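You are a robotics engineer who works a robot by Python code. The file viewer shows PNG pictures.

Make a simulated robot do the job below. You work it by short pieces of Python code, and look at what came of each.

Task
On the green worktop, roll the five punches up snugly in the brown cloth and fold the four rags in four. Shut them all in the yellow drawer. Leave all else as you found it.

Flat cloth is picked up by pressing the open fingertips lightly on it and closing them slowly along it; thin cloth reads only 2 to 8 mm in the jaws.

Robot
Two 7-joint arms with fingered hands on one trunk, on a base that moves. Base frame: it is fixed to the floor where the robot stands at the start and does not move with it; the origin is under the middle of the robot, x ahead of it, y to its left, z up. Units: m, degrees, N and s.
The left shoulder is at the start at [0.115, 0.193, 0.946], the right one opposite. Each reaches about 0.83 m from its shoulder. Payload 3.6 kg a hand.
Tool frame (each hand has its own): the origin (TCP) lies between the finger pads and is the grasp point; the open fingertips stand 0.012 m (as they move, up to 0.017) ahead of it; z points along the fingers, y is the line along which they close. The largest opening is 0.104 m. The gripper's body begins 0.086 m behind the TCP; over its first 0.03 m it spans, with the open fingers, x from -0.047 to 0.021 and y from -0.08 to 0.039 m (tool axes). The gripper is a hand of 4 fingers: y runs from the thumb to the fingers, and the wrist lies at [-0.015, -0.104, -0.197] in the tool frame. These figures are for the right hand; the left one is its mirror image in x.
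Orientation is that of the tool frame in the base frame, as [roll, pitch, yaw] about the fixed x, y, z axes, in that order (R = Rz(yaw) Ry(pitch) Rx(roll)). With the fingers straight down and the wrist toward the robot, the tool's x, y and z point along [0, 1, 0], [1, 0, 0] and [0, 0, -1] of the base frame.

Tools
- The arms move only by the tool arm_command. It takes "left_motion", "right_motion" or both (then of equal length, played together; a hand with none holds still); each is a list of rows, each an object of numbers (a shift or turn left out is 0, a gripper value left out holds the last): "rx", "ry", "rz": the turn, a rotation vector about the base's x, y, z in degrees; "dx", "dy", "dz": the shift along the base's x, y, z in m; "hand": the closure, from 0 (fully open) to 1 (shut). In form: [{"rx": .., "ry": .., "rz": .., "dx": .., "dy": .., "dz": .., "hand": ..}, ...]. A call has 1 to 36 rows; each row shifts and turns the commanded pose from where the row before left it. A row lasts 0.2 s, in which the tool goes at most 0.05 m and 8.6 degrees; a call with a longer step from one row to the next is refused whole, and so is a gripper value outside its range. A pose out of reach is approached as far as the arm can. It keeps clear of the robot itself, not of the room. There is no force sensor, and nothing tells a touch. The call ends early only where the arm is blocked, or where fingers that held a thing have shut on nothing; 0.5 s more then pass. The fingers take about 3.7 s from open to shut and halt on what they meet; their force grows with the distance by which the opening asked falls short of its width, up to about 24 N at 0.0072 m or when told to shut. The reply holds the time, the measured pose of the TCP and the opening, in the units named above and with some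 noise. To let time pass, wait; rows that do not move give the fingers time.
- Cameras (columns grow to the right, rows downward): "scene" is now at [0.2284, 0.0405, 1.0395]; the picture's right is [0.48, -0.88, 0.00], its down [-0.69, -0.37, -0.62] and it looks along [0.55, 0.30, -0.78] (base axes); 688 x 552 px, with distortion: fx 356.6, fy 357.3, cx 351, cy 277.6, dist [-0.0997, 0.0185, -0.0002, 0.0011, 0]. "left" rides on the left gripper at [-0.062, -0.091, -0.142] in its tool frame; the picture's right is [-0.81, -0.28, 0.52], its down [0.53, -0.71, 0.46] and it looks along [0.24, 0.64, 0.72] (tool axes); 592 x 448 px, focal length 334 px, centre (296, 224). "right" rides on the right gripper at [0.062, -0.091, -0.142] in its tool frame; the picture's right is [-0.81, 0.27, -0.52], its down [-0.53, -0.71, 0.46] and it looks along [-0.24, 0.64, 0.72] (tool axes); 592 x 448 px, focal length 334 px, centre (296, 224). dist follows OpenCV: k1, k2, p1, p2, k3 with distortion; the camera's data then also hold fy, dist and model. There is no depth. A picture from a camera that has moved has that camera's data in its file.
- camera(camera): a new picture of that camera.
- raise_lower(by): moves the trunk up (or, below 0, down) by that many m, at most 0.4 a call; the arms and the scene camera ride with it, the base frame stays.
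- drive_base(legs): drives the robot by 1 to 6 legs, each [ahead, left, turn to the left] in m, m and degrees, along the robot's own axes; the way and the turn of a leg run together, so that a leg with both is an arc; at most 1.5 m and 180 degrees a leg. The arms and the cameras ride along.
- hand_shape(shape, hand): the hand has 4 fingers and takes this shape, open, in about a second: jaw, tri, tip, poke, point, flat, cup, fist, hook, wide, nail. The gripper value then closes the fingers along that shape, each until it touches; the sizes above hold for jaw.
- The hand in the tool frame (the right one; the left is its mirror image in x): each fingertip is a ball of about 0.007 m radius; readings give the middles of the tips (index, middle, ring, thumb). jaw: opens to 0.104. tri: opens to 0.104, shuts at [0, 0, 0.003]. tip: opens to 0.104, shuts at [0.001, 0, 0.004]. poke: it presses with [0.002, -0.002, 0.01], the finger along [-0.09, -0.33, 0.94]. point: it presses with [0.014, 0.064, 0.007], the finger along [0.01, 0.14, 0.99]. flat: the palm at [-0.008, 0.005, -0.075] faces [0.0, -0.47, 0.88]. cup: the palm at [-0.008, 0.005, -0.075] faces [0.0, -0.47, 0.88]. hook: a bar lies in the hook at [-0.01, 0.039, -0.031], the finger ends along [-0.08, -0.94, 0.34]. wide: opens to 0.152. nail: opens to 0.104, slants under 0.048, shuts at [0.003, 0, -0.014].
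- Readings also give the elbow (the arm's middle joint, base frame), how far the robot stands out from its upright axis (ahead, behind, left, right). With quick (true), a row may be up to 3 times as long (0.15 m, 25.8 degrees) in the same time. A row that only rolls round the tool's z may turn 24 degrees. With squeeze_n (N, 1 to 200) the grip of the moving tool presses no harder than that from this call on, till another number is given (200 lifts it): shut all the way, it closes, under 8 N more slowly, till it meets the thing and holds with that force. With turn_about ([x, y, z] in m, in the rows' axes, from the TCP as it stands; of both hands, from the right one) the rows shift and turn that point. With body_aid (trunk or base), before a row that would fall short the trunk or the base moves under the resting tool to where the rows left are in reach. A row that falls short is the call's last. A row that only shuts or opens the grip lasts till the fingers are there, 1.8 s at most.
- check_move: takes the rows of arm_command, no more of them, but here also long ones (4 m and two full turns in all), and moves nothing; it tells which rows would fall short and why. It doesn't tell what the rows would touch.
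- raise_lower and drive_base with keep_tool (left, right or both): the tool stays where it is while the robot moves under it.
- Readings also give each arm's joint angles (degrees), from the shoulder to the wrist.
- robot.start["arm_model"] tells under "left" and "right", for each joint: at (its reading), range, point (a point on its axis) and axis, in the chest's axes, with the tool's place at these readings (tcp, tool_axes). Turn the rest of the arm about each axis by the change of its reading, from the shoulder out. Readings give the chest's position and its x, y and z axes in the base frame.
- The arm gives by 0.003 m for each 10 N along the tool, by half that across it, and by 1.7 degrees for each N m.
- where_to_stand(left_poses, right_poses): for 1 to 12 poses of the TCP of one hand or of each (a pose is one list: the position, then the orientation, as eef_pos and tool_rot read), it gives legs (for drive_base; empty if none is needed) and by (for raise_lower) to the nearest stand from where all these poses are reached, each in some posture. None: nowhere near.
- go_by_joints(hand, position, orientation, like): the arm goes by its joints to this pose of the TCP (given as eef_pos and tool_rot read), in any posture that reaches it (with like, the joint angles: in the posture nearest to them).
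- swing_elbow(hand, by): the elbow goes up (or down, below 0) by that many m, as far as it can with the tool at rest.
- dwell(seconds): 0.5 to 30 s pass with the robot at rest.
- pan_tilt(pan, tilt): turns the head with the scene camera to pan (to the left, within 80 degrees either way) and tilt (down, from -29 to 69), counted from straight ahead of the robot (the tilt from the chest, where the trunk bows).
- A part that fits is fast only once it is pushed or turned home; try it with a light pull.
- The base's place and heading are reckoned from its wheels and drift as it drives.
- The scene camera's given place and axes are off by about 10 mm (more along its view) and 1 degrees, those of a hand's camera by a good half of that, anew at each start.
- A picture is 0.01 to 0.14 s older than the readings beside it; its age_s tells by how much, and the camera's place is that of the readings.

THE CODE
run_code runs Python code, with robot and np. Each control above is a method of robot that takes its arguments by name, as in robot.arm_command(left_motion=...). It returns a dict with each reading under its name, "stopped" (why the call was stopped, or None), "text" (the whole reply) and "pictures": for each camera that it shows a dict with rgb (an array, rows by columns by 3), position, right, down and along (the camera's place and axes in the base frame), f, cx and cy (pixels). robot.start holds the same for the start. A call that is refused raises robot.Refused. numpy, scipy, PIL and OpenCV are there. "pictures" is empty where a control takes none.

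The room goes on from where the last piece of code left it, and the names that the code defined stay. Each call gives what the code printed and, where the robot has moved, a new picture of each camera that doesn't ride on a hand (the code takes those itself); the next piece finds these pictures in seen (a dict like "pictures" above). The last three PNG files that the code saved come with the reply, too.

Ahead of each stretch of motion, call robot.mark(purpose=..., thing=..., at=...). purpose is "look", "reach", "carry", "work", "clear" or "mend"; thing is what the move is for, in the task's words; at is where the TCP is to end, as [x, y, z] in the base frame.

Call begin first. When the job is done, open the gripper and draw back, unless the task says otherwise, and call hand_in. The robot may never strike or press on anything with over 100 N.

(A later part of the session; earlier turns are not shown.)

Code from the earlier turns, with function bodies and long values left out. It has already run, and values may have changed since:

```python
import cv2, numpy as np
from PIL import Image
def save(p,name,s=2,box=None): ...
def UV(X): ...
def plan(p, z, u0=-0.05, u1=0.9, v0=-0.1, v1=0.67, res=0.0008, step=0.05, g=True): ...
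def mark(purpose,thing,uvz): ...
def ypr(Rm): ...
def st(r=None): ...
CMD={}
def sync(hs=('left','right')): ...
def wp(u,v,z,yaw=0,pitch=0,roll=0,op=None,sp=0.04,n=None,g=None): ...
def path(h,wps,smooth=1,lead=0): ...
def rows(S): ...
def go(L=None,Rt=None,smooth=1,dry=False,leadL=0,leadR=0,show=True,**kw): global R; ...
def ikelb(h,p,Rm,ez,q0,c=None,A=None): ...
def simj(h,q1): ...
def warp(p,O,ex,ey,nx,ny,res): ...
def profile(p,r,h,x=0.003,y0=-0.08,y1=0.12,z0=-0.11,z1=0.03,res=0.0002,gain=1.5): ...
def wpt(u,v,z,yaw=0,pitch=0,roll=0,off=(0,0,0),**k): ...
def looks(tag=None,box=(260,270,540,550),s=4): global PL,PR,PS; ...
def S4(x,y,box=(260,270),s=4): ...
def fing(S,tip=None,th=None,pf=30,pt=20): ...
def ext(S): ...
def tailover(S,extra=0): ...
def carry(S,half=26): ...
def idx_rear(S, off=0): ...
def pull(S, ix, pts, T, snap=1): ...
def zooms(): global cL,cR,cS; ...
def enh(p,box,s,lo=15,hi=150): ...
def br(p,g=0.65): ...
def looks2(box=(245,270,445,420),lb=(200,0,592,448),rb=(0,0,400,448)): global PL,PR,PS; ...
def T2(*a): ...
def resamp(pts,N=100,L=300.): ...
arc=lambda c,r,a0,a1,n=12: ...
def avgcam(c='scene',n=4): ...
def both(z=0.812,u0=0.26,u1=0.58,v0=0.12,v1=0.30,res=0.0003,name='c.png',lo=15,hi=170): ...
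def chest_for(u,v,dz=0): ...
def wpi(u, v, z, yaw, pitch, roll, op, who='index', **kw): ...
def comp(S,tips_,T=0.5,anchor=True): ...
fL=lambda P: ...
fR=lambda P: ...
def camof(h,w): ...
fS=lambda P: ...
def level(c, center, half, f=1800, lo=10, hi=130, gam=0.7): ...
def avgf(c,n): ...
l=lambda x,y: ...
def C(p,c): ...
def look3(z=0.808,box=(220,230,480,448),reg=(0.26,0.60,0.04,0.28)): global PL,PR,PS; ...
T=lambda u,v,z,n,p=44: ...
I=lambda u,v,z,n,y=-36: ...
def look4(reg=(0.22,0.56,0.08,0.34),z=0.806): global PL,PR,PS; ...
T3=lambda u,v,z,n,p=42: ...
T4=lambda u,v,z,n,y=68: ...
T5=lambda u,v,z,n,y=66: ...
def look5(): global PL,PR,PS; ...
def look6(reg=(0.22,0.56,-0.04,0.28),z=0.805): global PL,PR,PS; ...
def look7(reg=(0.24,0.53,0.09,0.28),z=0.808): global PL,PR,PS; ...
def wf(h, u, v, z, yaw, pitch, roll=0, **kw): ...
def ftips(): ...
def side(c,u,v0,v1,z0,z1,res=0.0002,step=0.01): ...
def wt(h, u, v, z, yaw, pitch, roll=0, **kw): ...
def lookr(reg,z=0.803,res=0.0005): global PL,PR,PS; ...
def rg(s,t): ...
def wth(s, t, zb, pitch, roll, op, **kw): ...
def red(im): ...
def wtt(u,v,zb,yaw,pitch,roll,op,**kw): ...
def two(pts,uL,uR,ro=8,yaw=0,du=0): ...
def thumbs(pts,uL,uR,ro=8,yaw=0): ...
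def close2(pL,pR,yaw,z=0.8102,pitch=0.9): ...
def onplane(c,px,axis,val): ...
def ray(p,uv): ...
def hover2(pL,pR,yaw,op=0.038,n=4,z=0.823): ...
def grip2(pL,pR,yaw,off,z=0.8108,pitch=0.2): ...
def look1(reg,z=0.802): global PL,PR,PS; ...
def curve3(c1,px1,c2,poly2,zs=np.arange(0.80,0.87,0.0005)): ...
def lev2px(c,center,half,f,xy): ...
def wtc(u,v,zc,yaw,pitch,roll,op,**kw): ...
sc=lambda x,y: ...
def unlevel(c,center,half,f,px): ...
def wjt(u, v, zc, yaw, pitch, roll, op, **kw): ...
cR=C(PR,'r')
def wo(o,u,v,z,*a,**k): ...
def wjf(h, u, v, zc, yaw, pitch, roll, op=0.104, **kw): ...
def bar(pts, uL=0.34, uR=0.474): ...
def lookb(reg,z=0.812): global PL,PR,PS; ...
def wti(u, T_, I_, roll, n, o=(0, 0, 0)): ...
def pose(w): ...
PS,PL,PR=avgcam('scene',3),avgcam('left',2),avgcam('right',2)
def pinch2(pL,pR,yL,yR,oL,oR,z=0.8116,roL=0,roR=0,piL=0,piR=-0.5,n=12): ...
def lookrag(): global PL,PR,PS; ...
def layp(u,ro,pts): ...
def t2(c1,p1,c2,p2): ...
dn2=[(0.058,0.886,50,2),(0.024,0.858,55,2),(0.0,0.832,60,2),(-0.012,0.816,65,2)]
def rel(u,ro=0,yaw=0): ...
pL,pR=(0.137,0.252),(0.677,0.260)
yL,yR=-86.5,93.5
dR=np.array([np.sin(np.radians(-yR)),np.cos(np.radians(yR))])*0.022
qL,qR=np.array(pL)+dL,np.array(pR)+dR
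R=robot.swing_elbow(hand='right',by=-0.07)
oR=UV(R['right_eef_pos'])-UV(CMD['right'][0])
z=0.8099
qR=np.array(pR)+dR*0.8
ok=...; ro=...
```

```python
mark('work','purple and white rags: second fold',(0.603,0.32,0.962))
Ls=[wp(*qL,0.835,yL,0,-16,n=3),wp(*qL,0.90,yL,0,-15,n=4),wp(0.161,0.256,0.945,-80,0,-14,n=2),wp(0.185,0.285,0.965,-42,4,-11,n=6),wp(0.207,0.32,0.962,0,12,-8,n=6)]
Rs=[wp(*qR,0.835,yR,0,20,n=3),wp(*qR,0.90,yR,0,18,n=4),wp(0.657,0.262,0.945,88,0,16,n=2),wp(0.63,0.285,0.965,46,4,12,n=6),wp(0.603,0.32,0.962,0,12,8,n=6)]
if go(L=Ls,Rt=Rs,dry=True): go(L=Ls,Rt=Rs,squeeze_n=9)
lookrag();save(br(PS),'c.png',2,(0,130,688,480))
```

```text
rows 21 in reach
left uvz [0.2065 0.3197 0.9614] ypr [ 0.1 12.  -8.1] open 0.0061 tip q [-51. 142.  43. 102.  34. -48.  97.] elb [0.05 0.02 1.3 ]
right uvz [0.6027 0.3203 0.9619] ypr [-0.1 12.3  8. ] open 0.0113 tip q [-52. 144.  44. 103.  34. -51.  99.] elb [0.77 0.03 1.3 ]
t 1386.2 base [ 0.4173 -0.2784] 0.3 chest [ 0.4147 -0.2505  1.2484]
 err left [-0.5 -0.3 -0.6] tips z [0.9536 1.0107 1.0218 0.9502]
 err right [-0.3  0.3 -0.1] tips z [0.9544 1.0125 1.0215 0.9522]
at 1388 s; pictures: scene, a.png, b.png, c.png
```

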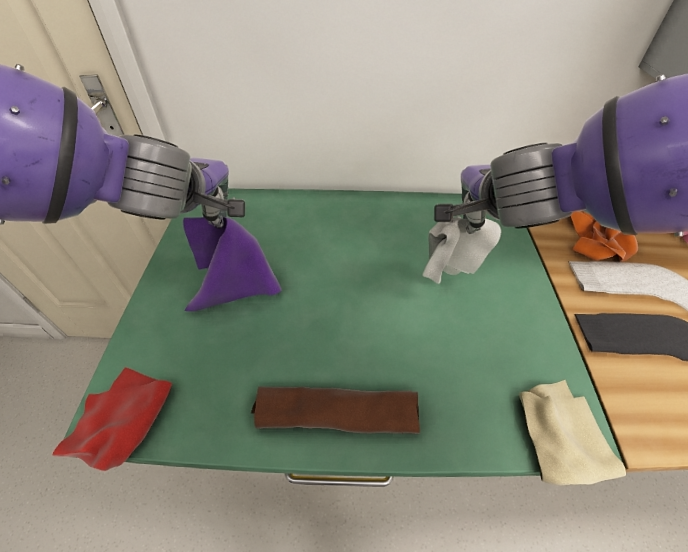

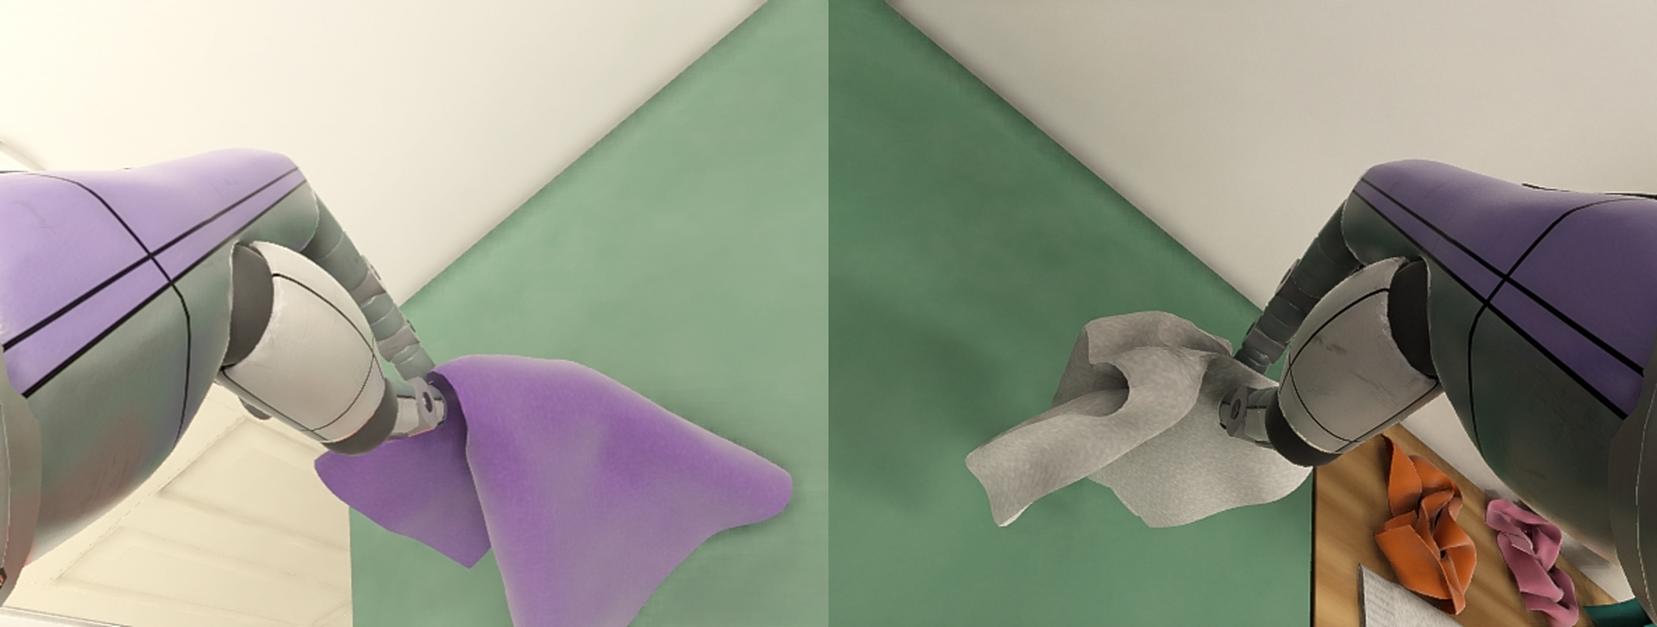

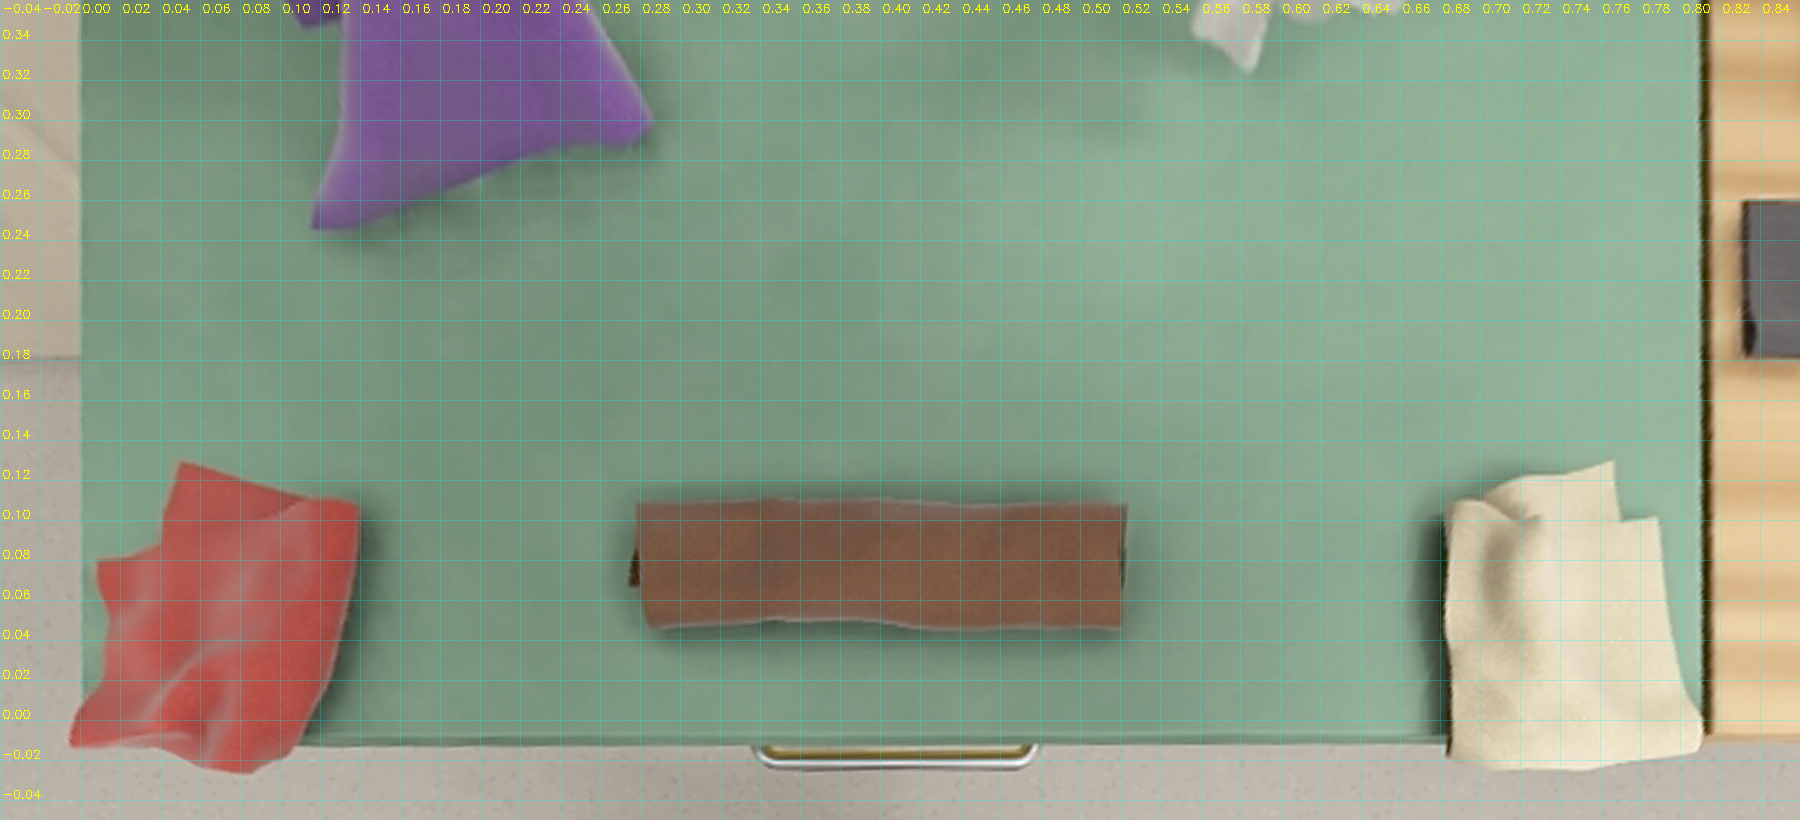

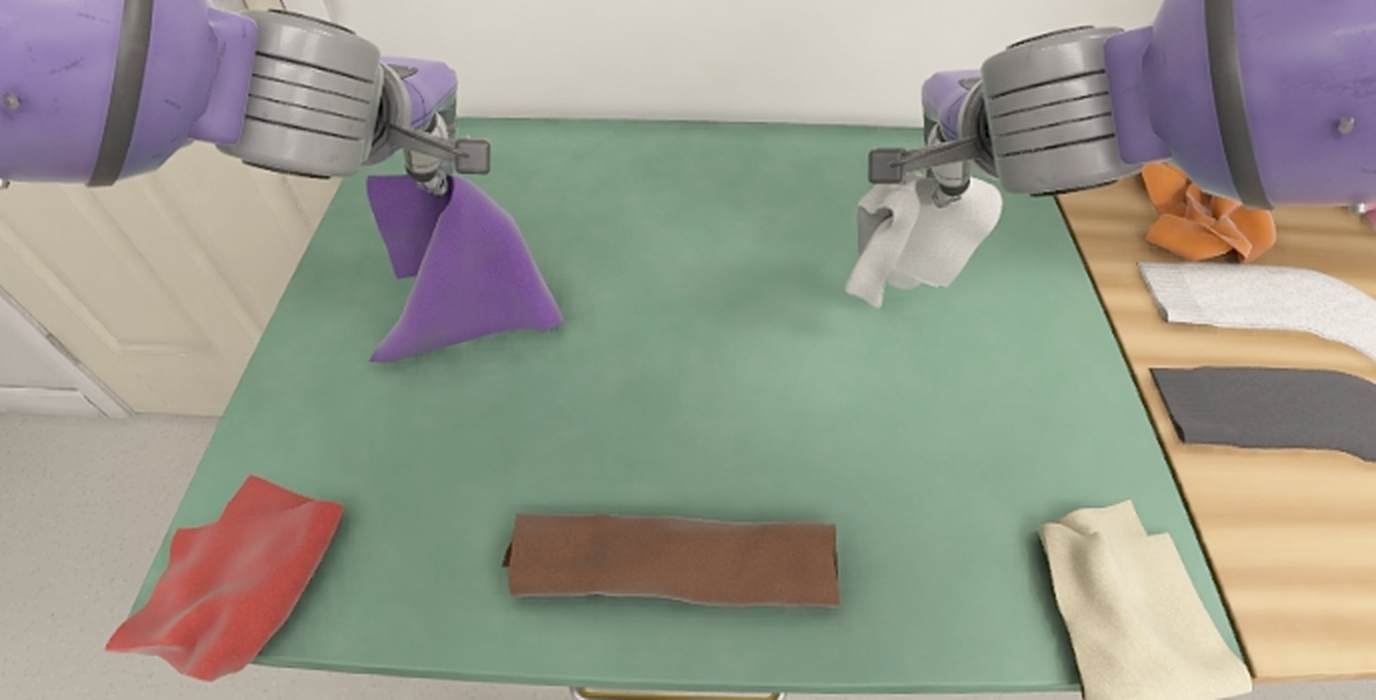

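```python
dnW=[(0.29,0.956,24,2),(0.25,0.948,34,2),(0.20,0.932,40,2),(0.15,0.918,43,2),(0.10,0.903,46,2),(0.058,0.886,50,2),(0.024,0.858,55,2),(0.0,0.832,60,2),(-0.012,0.816,65,2)]
for ro in (8,0,-8):
    print(ro,go(Rt=[wp(0.603,v,z,0,p,ro if i>1 else (8+ro)/2,n=n) for i,(v,z,p,n) in enumerate(dnW)],dry=True))
save(br(avgcam('scene',4)),'a.png',7,(165,185,305,325))
save(br(PR),'b.png',3,(60,180,400,400))
```

```text
rows 18 right hand would fall short: row 7, 8, 9, 10, 11, 12, 13, 14, 15, 16, 17, 18 (row 7: joint 1, 2 at its end (1 is at the shoulder); short by 0.008 m and 1.0 degrees; another posture of the arm reaches the last pose; with body_aid the robot looks for a place from which the rows are in reach)
right fingertips at the last pose, as now bent (base frame): [[0.964, 0.161, 0.821], [0.982, 0.104, 0.839], [1.0, 0.1, 0.841], [0.969, 0.155, 0.807]]
8 False
rows 18 right hand would fall short: row 8, 9, 10, 11, 12, 13, 14, 15, 16, 17, 18 (row 8: joint 1, 2 at its end (1 is at the shoulder); short by 0.01 m and 1.0 degrees; another posture of the arm reaches the last pose; with body_aid the robot looks for a place from which the rows are in reach)
right fingertips at the last pose, as now bent (base frame): [[0.964, 0.161, 0.821], [0.99, 0.107, 0.839], [1.008, 0.105, 0.84], [0.969, 0.155, 0.807]]
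0 False
rows 18 right hand would fall short: row 9, 10, 11, 12, 13, 14, 15, 16, 17, 18 (row 9: joint 1, 2 at its end (1 is at the shoulder); short by 0.021 m and 1.0 degrees; another posture of the arm reaches the last pose; with body_aid the robot looks for a place from which the rows are in reach)
right fingertips at the last pose, as now bent (base frame): [[0.963, 0.161, 0.821], [0.997, 0.111, 0.838], [1.016, 0.111, 0.838], [0.968, 0.155, 0.807]]
-8 False
at 1388 s; pictures: scene, a.png, b.png
```

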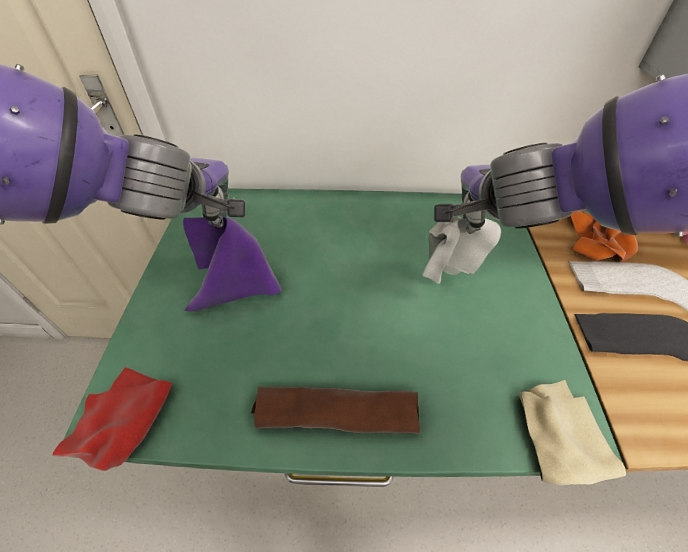

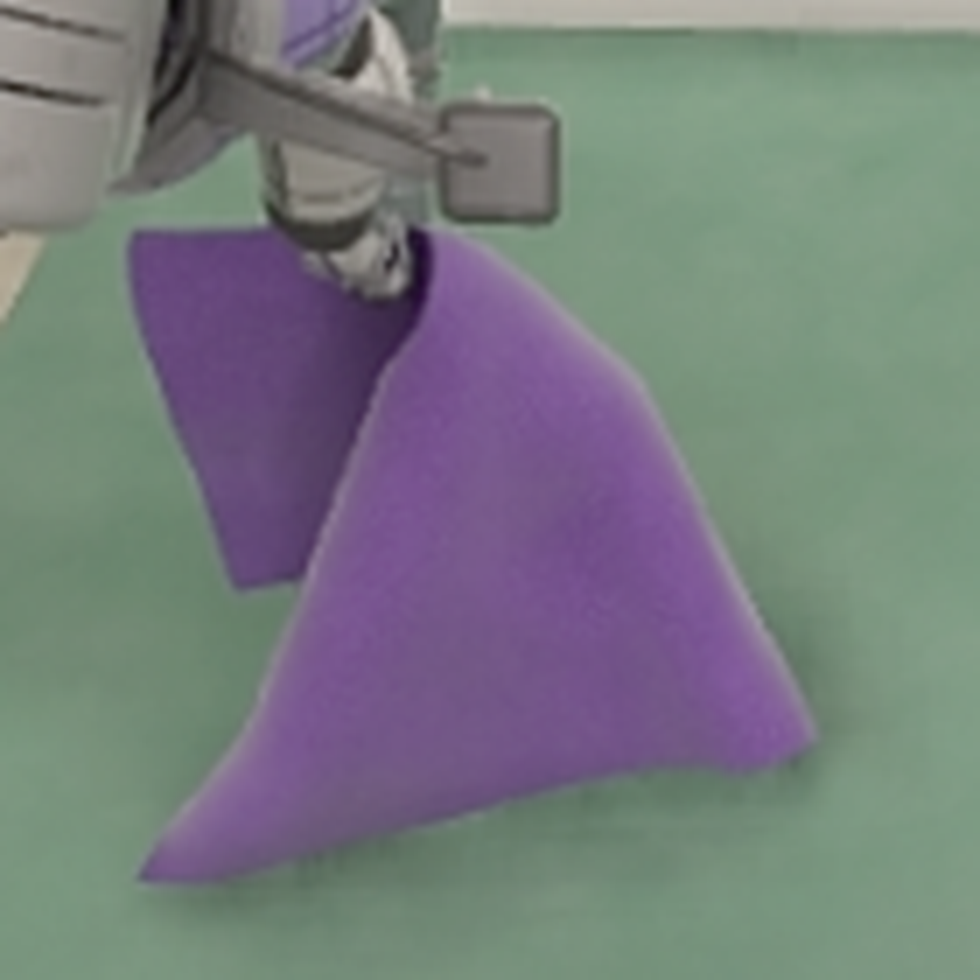

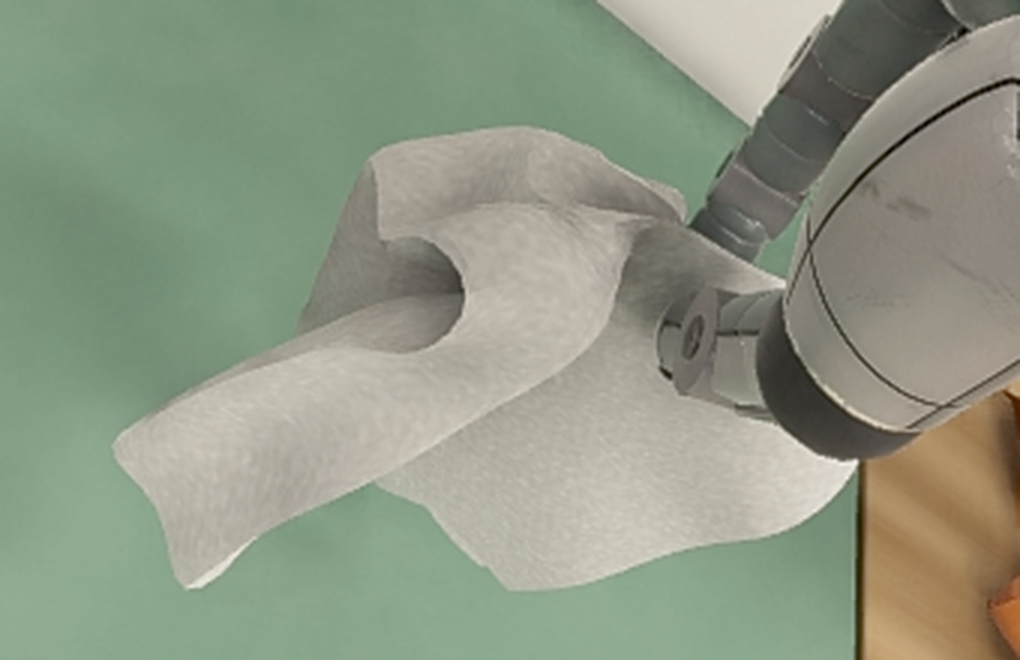

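```python
import io,contextlib
def quiet(**k):
    f=io.StringIO()
    with contextlib.redirect_stdout(f): ok=go(dry=True,**k)
    return ok,f.getvalue()[:170]
for u in (0.70,0.745,0.78):
  for v0,z0 in ((0.19,0.96),(0.15,0.958),(0.15,0.94)):
    a=[wp(u,v0,z0,0,12,0,n=6)]+layp(u,0,[(v0,z0-0.008,26,2),(0.148,0.935,38,2),(0.125,0.918,43,2),(0.095,0.902,46,2)]+dn2)
    print(u,v0,z0,quiet(Rt=a))
```

```text
0.7 0.19 0.96 (False, 'rows 22 right hand would fall short: row 14, 15, 16, 17, 18, 19, 20, 21, 22 (row 14: joint 1 at its end (1 is at the shoulder); short by 0.016 m and 1.0 degrees; another ')
0.7 0.15 0.958 (False, 'rows 22 right hand would fall short: row 14, 15, 16, 17, 18, 19, 20, 21, 22 (row 14: joint 1 at its end (1 is at the shoulder); short by 0.017 m and 2.0 degrees; another ')
0.7 0.15 0.94 (False, 'rows 22 right hand would fall short: row 14, 15, 16, 17, 18, 19, 20, 21, 22 (row 14: joint 1 at its end (1 is at the shoulder); short by 0.017 m and 2.0 degrees; another ')
0.745 0.19 0.96 (False, 'rows 22 right hand would fall short: row 15, 16, 17, 18, 19, 20, 21, 22 (row 15: joint 1 at its end (1 is at the shoulder); short by 0.017 m and 2.0 degrees; another post')
0.745 0.15 0.958 (True, 'rows 22 in reach\n')
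0.745 0.15 0.94 (True, 'rows 22 in reach\n')
0.78 0.19 0.96 (True, 'rows 22 in reach\n')
0.78 0.15 0.958 (True, 'rows 22 in reach\n')
0.78 0.15 0.94 (True, 'rows 22 in reach\n')
at 1388 s; pictures: scene
```

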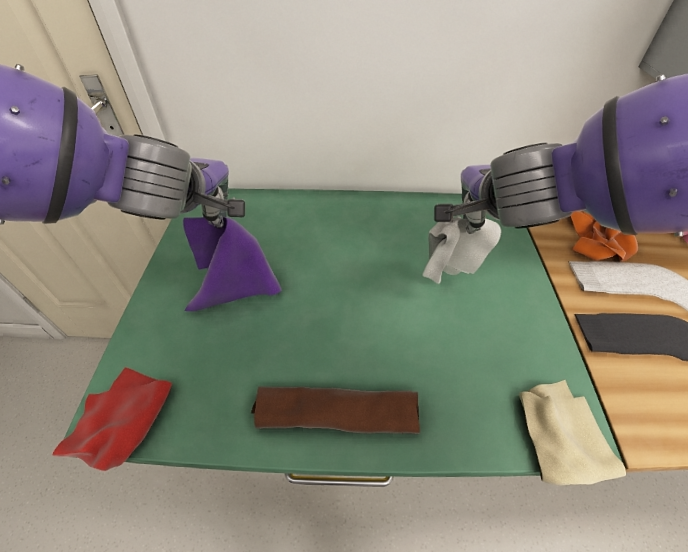

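```python
for uo,vo,zo in ((0.78,0.21,0.955),(0.78,0.19,0.955),(0.80,0.20,0.95)):
  for pe in (65,55):
    a=[wp(uo,vo,zo,0,14,0,n=6),wp(uo-0.01,vo-0.005,zo-0.006,0,34,0,n=3),wp(0.68,0.20,0.945,0,38,0,n=3),wp(0.612,0.185,0.935,0,40,0,n=2)]+layp(0.603,0,[(0.15,0.918,43,2),(0.10,0.903,46,2),(0.058,0.886,49,2),(0.024,0.858,52,2),(0.0,0.832,(52+pe)/2,2),(-0.012,0.816,pe,2)])
    print(uo,vo,zo,pe,quiet(Rt=a))
```

```text
0.78 0.21 0.955 65 (False, 'rows 26 right hand would fall short: row 16, 17, 18, 19, 20, 21, 22, 23, 24, 25, 26 (row 16: joint 1, 2 at its end (1 is at the shoulder); short by 0.009 m and 1.0 degree')
0.78 0.21 0.955 55 (False, 'rows 26 right hand would fall short: row 16, 17, 18, 19, 20, 21, 22, 23, 24, 25, 26 (row 16: joint 1, 2 at its end (1 is at the shoulder); short by 0.009 m and 1.0 degree')
0.78 0.19 0.955 65 (False, 'rows 26 right hand would fall short: row 16, 17, 18, 19, 20, 21, 22, 23, 24, 25, 26 (row 16: joint 1, 2 at its end (1 is at the shoulder); short by 0.009 m and 1.0 degree')
0.78 0.19 0.955 55 (False, 'rows 26 right hand would fall short: row 16, 17, 18, 19, 20, 21, 22, 23, 24, 25, 26 (row 16: joint 1, 2 at its end (1 is at the shoulder); short by 0.009 m and 1.0 degree')
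0.8 0.2 0.95 65 (False, 'rows 26 right hand would fall short: row 16, 17, 18, 19, 20, 21, 22, 23, 24, 25, 26 (row 16: joint 1, 2 at its end (1 is at the shoulder); short by 0.009 m and 1.0 degree')
0.8 0.2 0.95 55 (False, 'rows 26 right hand would fall short: row 16, 17, 18, 19, 20, 21, 22, 23, 24, 25, 26 (row 16: joint 1, 2 at its end (1 is at the shoulder); short by 0.009 m and 1.0 degree')
at 1388 s; pictures: scene
```

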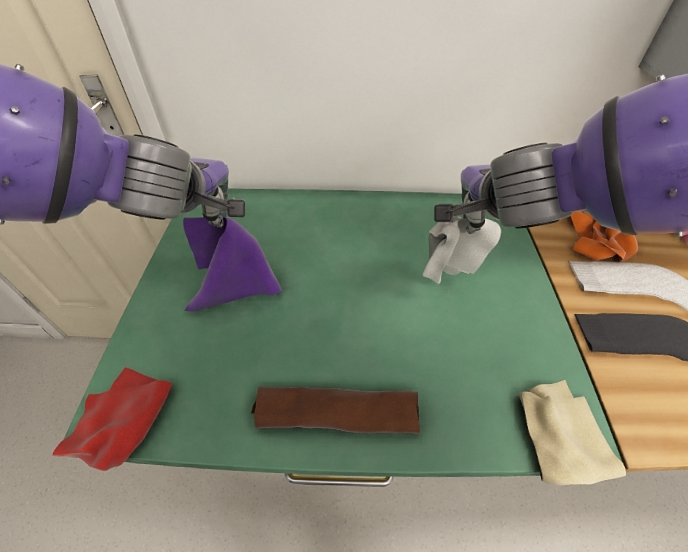

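```python
res={}
for uo,vo,zo,pm in ((0.76,0.20,0.945,55),(0.76,0.20,0.945,65),(0.74,0.20,0.945,65),(0.78,0.22,0.945,65),(0.76,0.17,0.945,65),(0.78,0.20,0.94,75)):
    a=[wp(uo,vo,zo+0.012,0,16,0,n=5),wp(uo,vo,zo,0,pm,0,n=int(np.ceil((pm-16)/8.3))),wp(0.68,0.20,0.942,0,(pm+48)/2,0,n=3),wp(0.612,0.185,0.932,0,48,0,n=2)]+layp(0.603,0,[(0.15,0.918,46,2),(0.10,0.903,47,2),(0.058,0.886,50,2),(0.024,0.858,55,2),(0.0,0.832,60,2),(-0.012,0.816,65,2)])
    res[(uo,vo,zo,pm)]=a;print(uo,vo,zo,pm,quiet(Rt=a))
```

```text
0.76 0.2 0.945 55 (False, 'rows 27 right hand would fall short: row 16, 17, 18, 19, 20, 21, 22, 23, 24, 25, 26, 27 (row 16: joint 1, 2 at its end (1 is at the shoulder); short by 0.012 m and 0.0 de')
0.76 0.2 0.945 65 (False, 'rows 28 right hand would fall short: row 17, 18, 19, 20, 21, 22, 23, 24, 25, 26, 27, 28 (row 17: joint 1, 2 at its end (1 is at the shoulder); short by 0.017 m and 1.0 de')
0.74 0.2 0.945 65 (False, 'rows 28 right hand would fall short: row 17, 18, 19, 20, 21, 22, 23, 24, 25, 26, 27, 28 (row 17: joint 1, 2 at its end (1 is at the shoulder); short by 0.017 m and 1.0 de')
0.78 0.22 0.945 65 (False, 'rows 28 right hand would fall short: row 17, 18, 19, 20, 21, 22, 23, 24, 25, 26, 27, 28 (row 17: joint 1, 2 at its end (1 is at the shoulder); short by 0.017 m and 1.0 de')
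0.76 0.17 0.945 65 (True, 'rows 28 in reach\n')
0.78 0.2 0.94 75 (False, 'rows 30 right hand would fall short: row 12, 13, 22, 23, 24, 25, 26, 27, 28, 29, 30 (row 12: joint 1, 7 at its end (1 is at the shoulder); short by 0.003 m and 4.0 degree')
at 1388 s; pictures: scene
```

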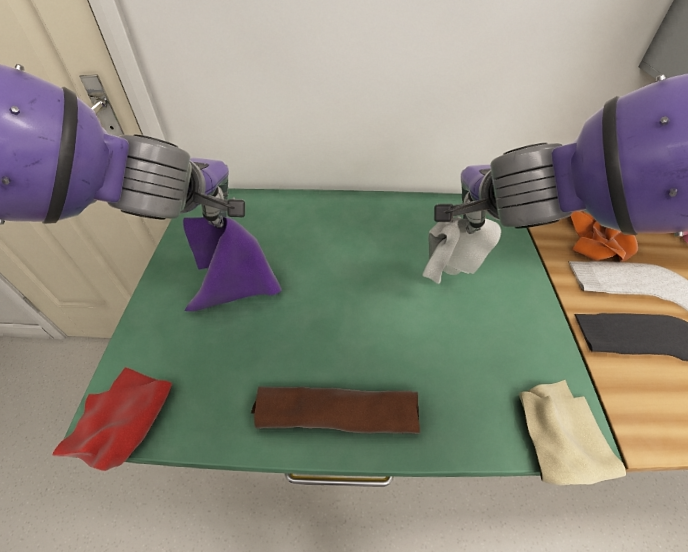

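```python
best=None
for uo,vo,pm in ((0.775,0.155,55),(0.775,0.155,62),(0.76,0.165,65)):
    a1=[wp(uo,vo,0.968,0,16,0,n=6),wp(uo,vo,0.952,0,pm,0,n=int(np.ceil((pm-16)/8.3))),wp(0.69,0.185,0.948,0,(pm+48)/2,0,n=3),wp(0.612,0.19,0.936,0,48,0,n=2)]
    a2=layp(0.603,0,[(0.15,0.918,46,2),(0.10,0.903,47,2),(0.058,0.886,50,2),(0.024,0.858,55,2),(0.0,0.832,60,2),(-0.012,0.816,65,2)])
    r=quiet(Rt=a1+a2);print(uo,vo,pm,r)
    if r[0]: best=a1;break
mark('work','white rag: lay down folded in four',(0.603,-0.012,0.816))
if best: go(Rt=best+a2[:2],squeeze_n=9)
lookrag();save(br(PS),'c.png',2,(0,130,688,480))
```

```text
0.775 0.155 55 (True, 'rows 28 in reach\n')
left uvz [0.2068 0.3194 0.9619] ypr [-0.1 12.1 -8.1] open 0.0061 tip q [-51. 143.  43. 102.  34. -48.  97.] elb [0.05 0.02 1.3 ]
right uvz [0.6029 0.1001 0.903 ] ypr [ 0.1 47.1 -0.1] open 0.0113 tip q [-18.  10.  -3. 131. -47. -12.  54.] elb [ 0.66 -0.4   0.98]
t 1392.1 base [ 0.4173 -0.2785] 0.3 chest [ 0.4147 -0.2512  1.2494]
 err right [-0.1  0.1  0. ] tips z [0.9001 0.9339 0.9385 0.89  ]
at 1393 s; pictures: scene, a.png, b.png, c.png
```

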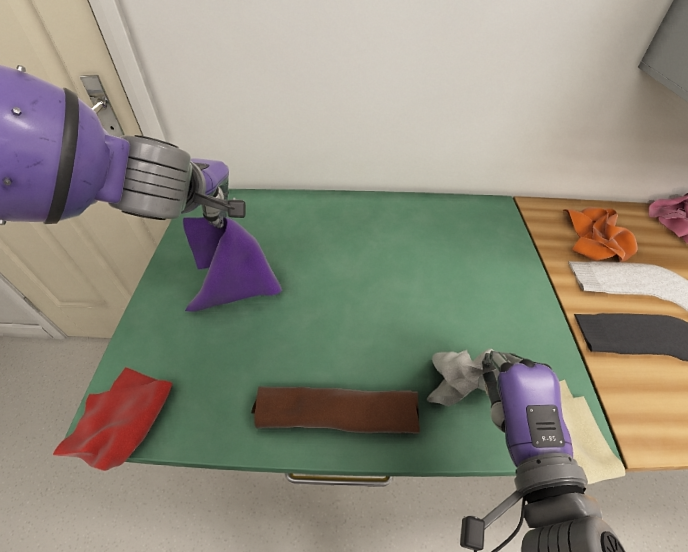

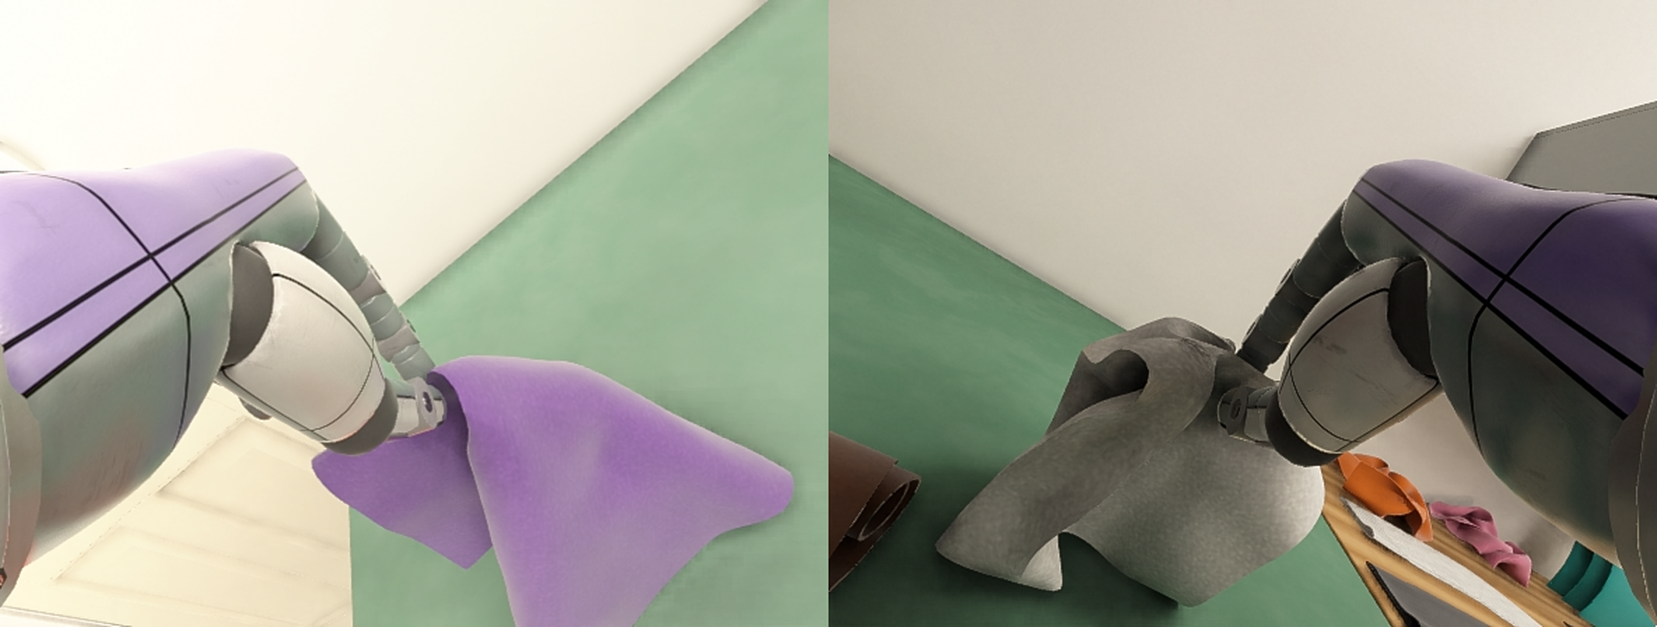

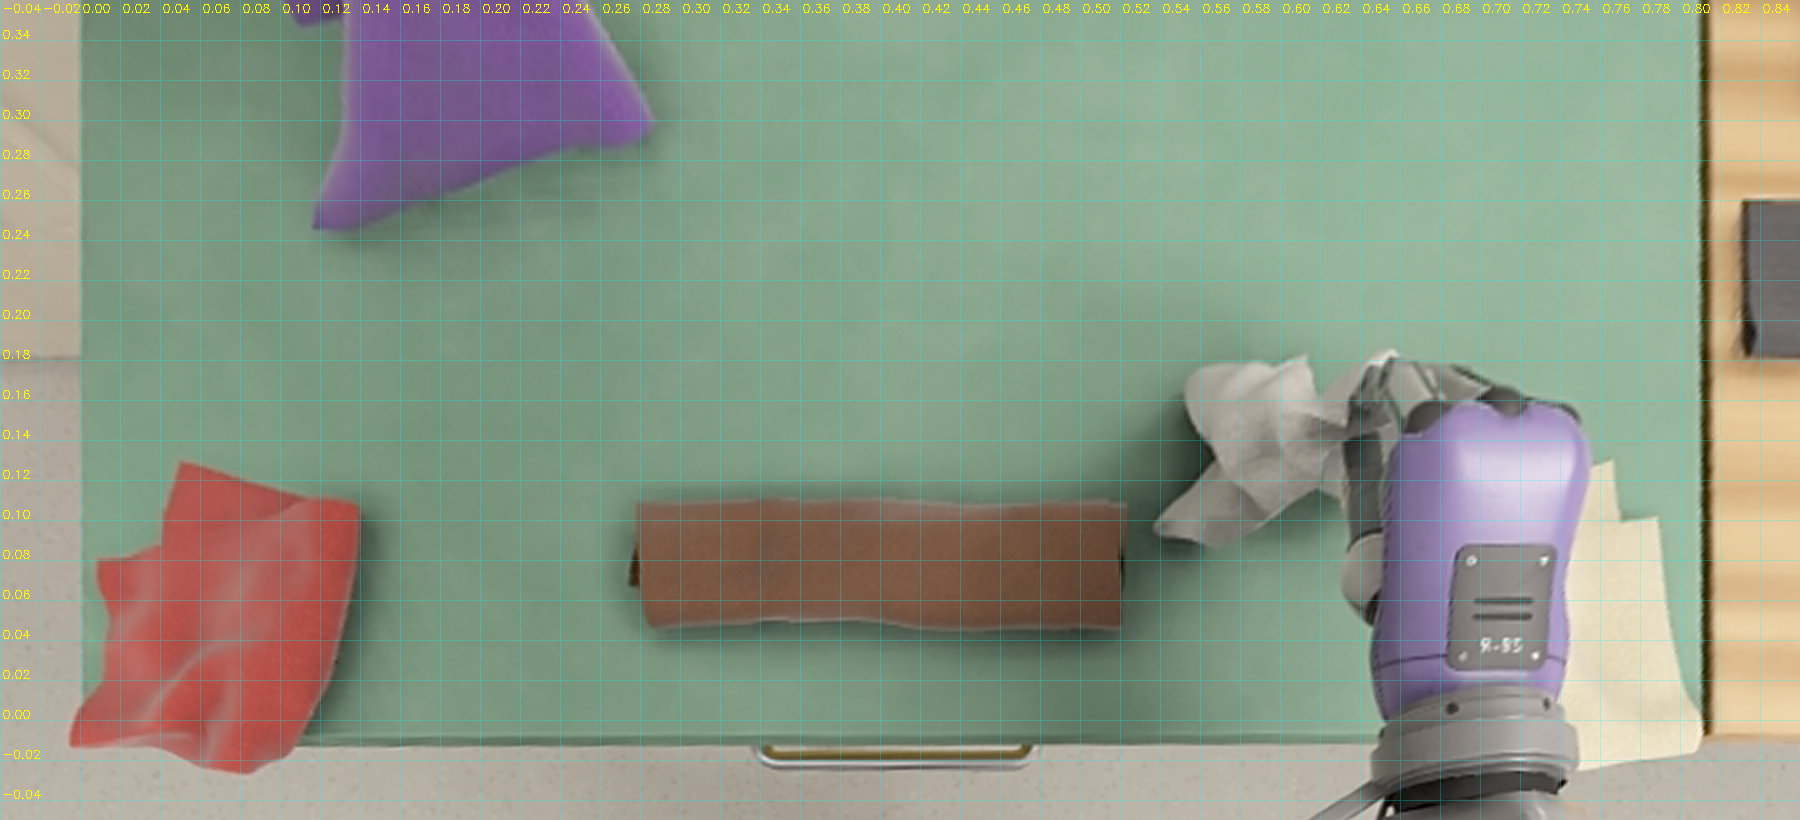

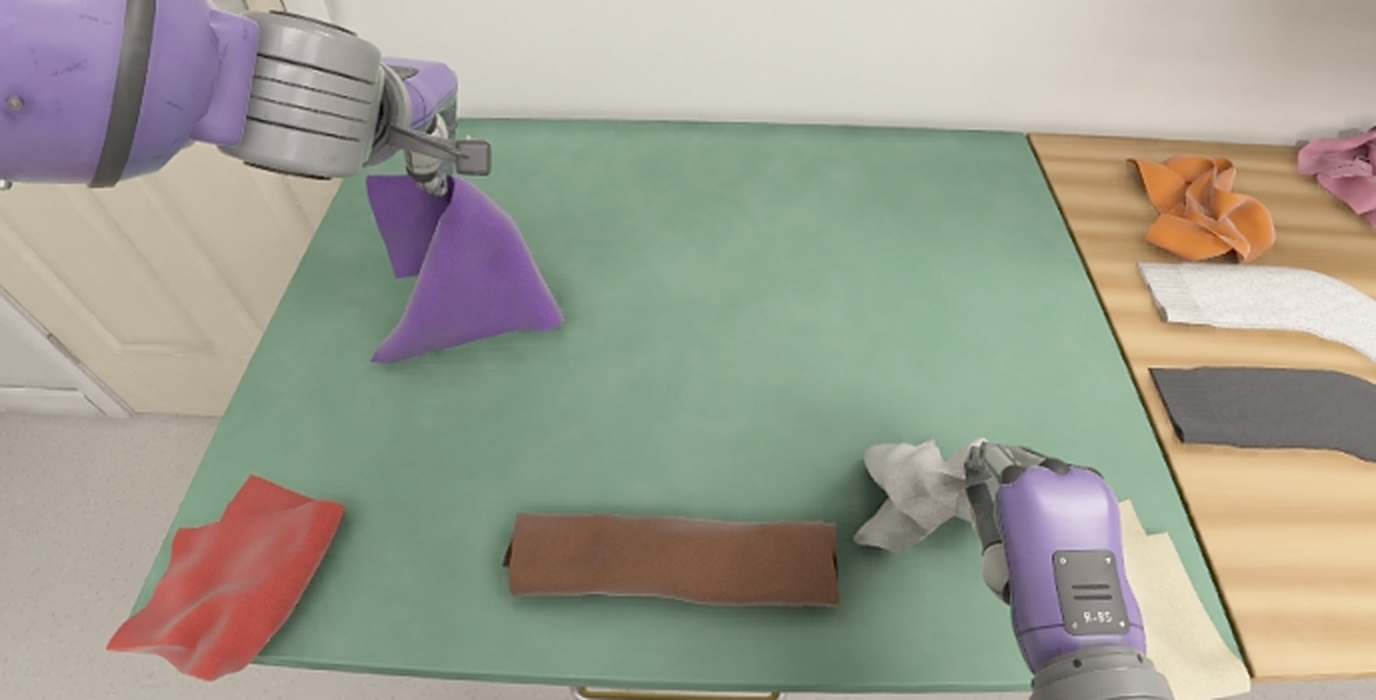

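```python
go(Rt=layp(0.606,0,[(0.062,0.897,50,2),(0.028,0.874,55,2),(0.002,0.842,60,2),(-0.014,0.817,65,2)]),squeeze_n=9)
lookrag();save(br(PS),'c.png',5,(400,330,640,500))
```

```text
left uvz [0.2071 0.3196 0.962 ] ypr [-0.1 12.1 -8.1] open 0.0061 tip q [-52. 143.  43. 102.  34. -48.  97.] elb [0.05 0.02 1.3 ]
right uvz [ 0.6057 -0.0145  0.8173] ypr [-0.5 64.9 -0.5] open 0.0113 tip q [-26.  13. -10.  98.  21.  54. -15.] elb [ 0.67 -0.43  1.01]
t 1396.0 base [ 0.4173 -0.2784] 0.3 chest [ 0.4148 -0.2512  1.2497]
 err right [-0.3 -0.5  0.3] tips z [0.8161 0.8325 0.8353 0.8032]
at 1396 s; pictures: scene, a.png, b.png, c.png
```

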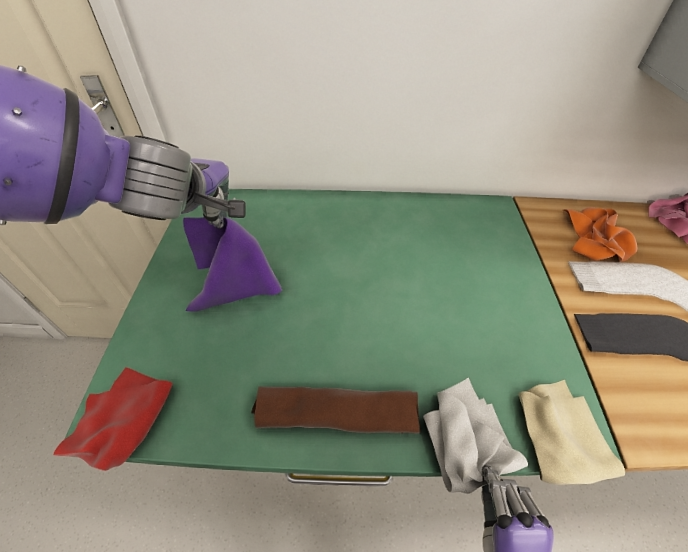

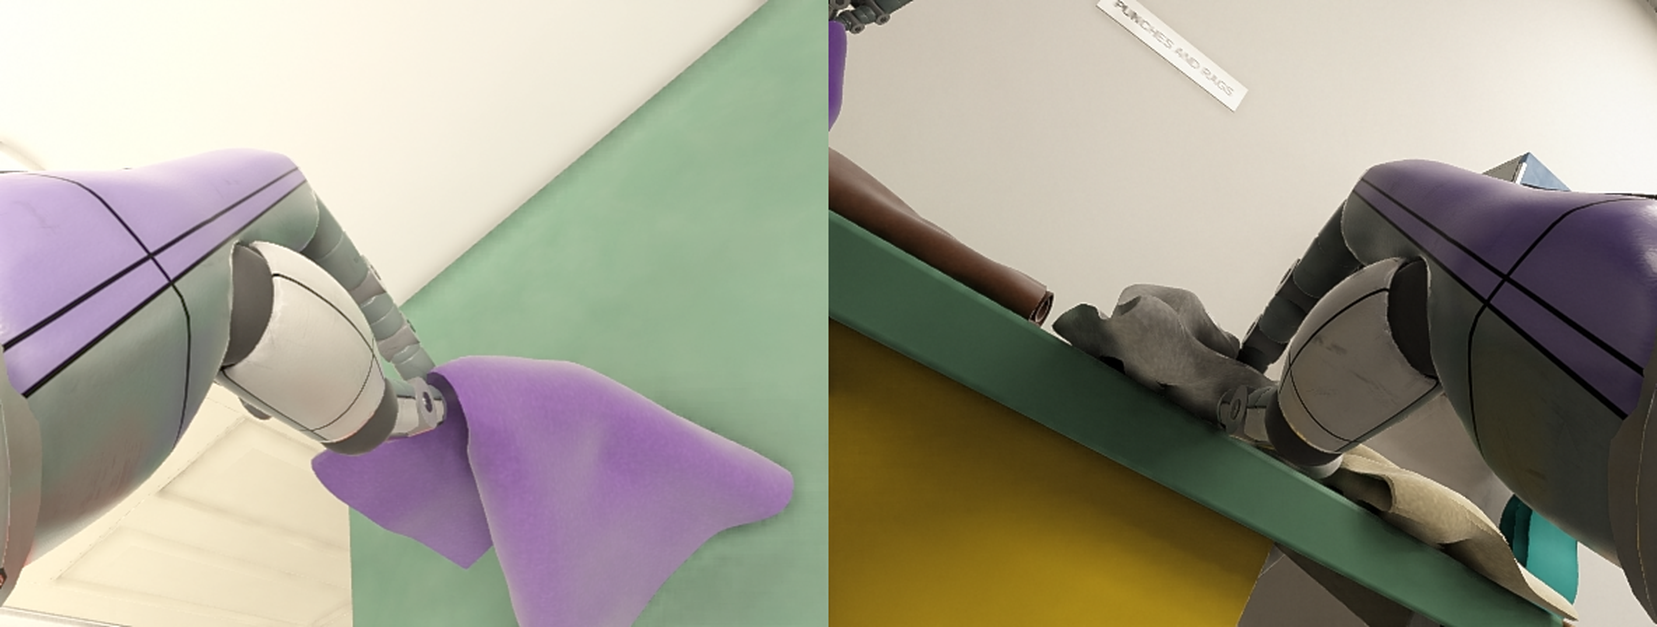

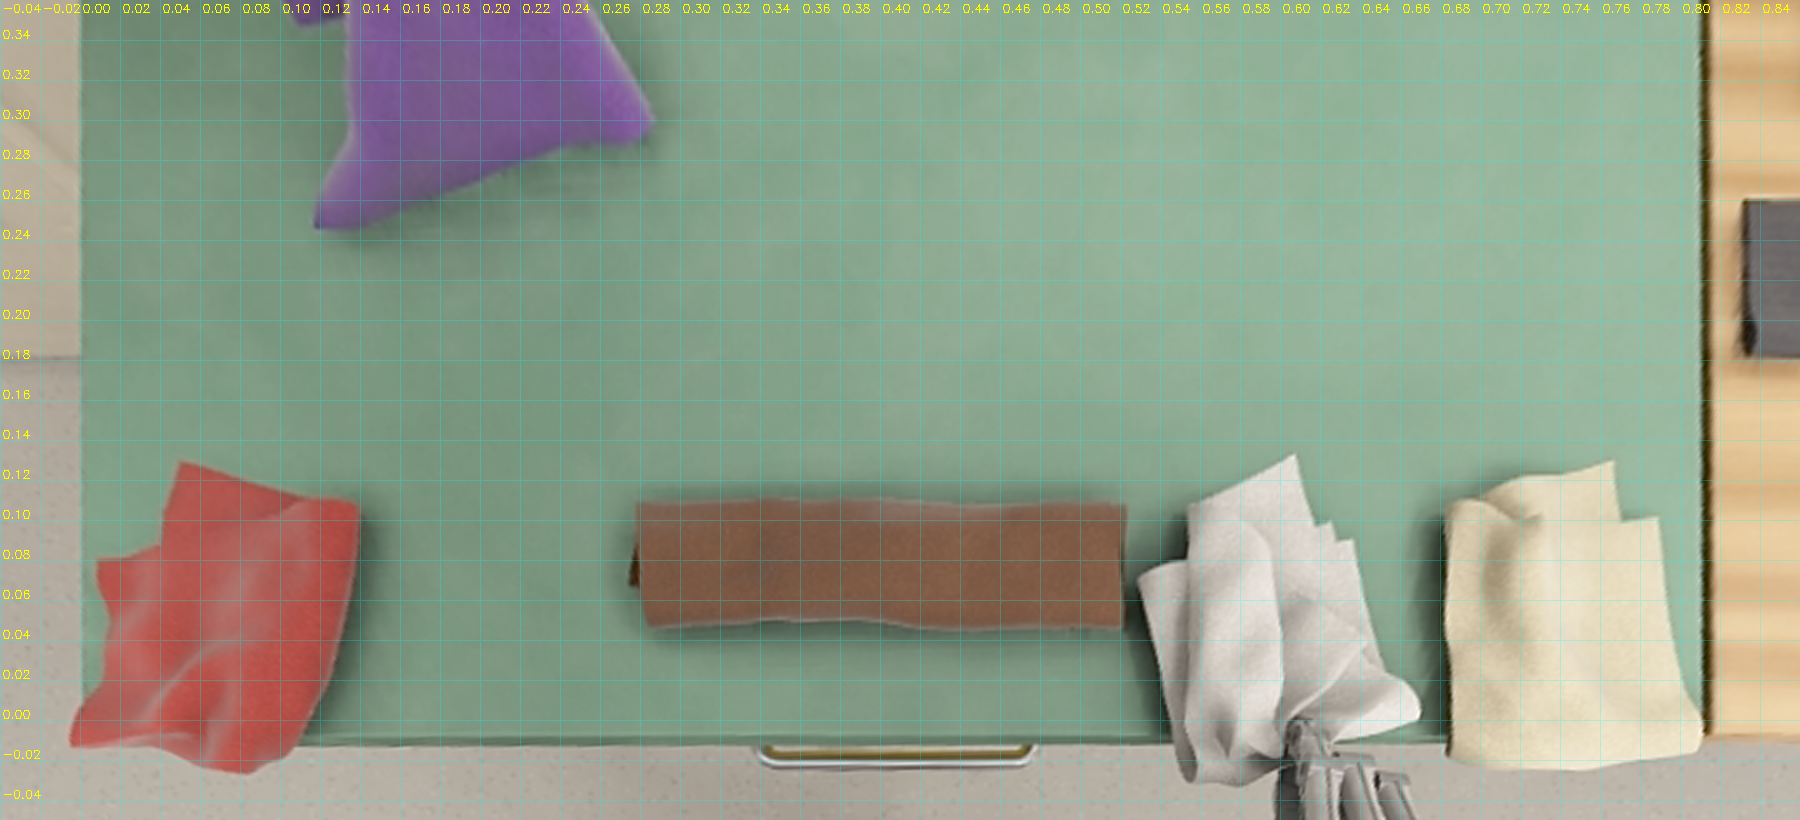

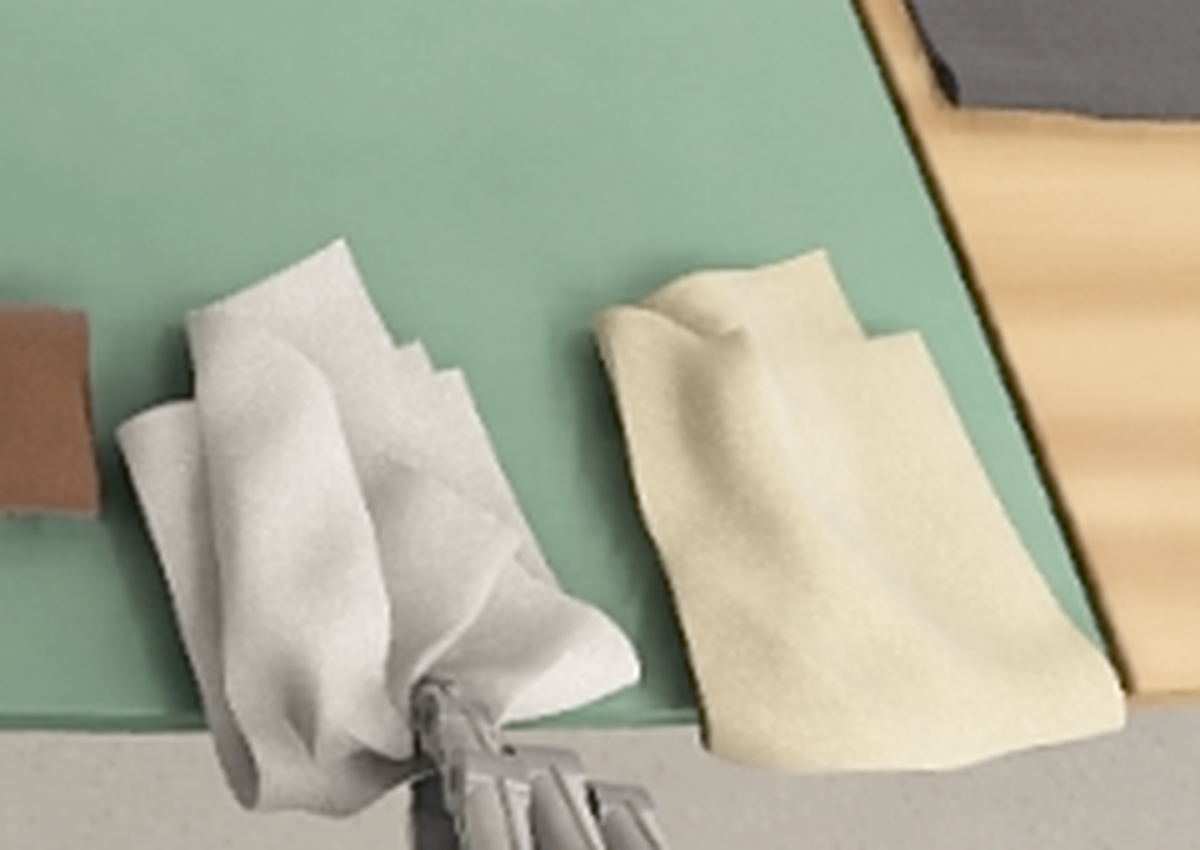

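```python
mark('clear','white rag',(0.60,0.09,0.915))
Rs=[wp(0.606,-0.017,0.8175,0,65,0,op=0.032,n=5),wp(0.606,-0.047,0.819,0,64,0,op=0.04,n=3),wp(0.606,-0.062,0.838,0,58,0,op=0.04,n=2),wp(0.608,-0.04,0.882,0,44,0,n=3),wp(0.612,0.04,0.91,0,24,0,n=3),wp(0.612,0.12,0.915,8,8,0,n=3)]
if go(Rt=Rs,dry=True): go(Rt=Rs,squeeze_n=9)
lookrag()
Image.fromarray(plan(br(cR,0.8),0.815,0.50,0.70,-0.05,0.16,res=0.00025,step=0.02)).save('c.png')
```

```text
rows 19 right hand would fall short: row 15, 16, 17, 18, 19 (row 15: the arm would meet the robot's body; short by 0.015 m and 4.0 degrees; another posture of the arm reaches the last pose; with body_aid the robot looks for a place from which the rows are in reach)
right fingertips at the last pose, as now bent (base frame): [[0.933, 0.291, 0.914], [0.949, 0.28, 0.973], [0.966, 0.284, 0.98], [0.942, 0.279, 0.913]]
at 1396 s; pictures: scene, a.png, b.png, c.png
```

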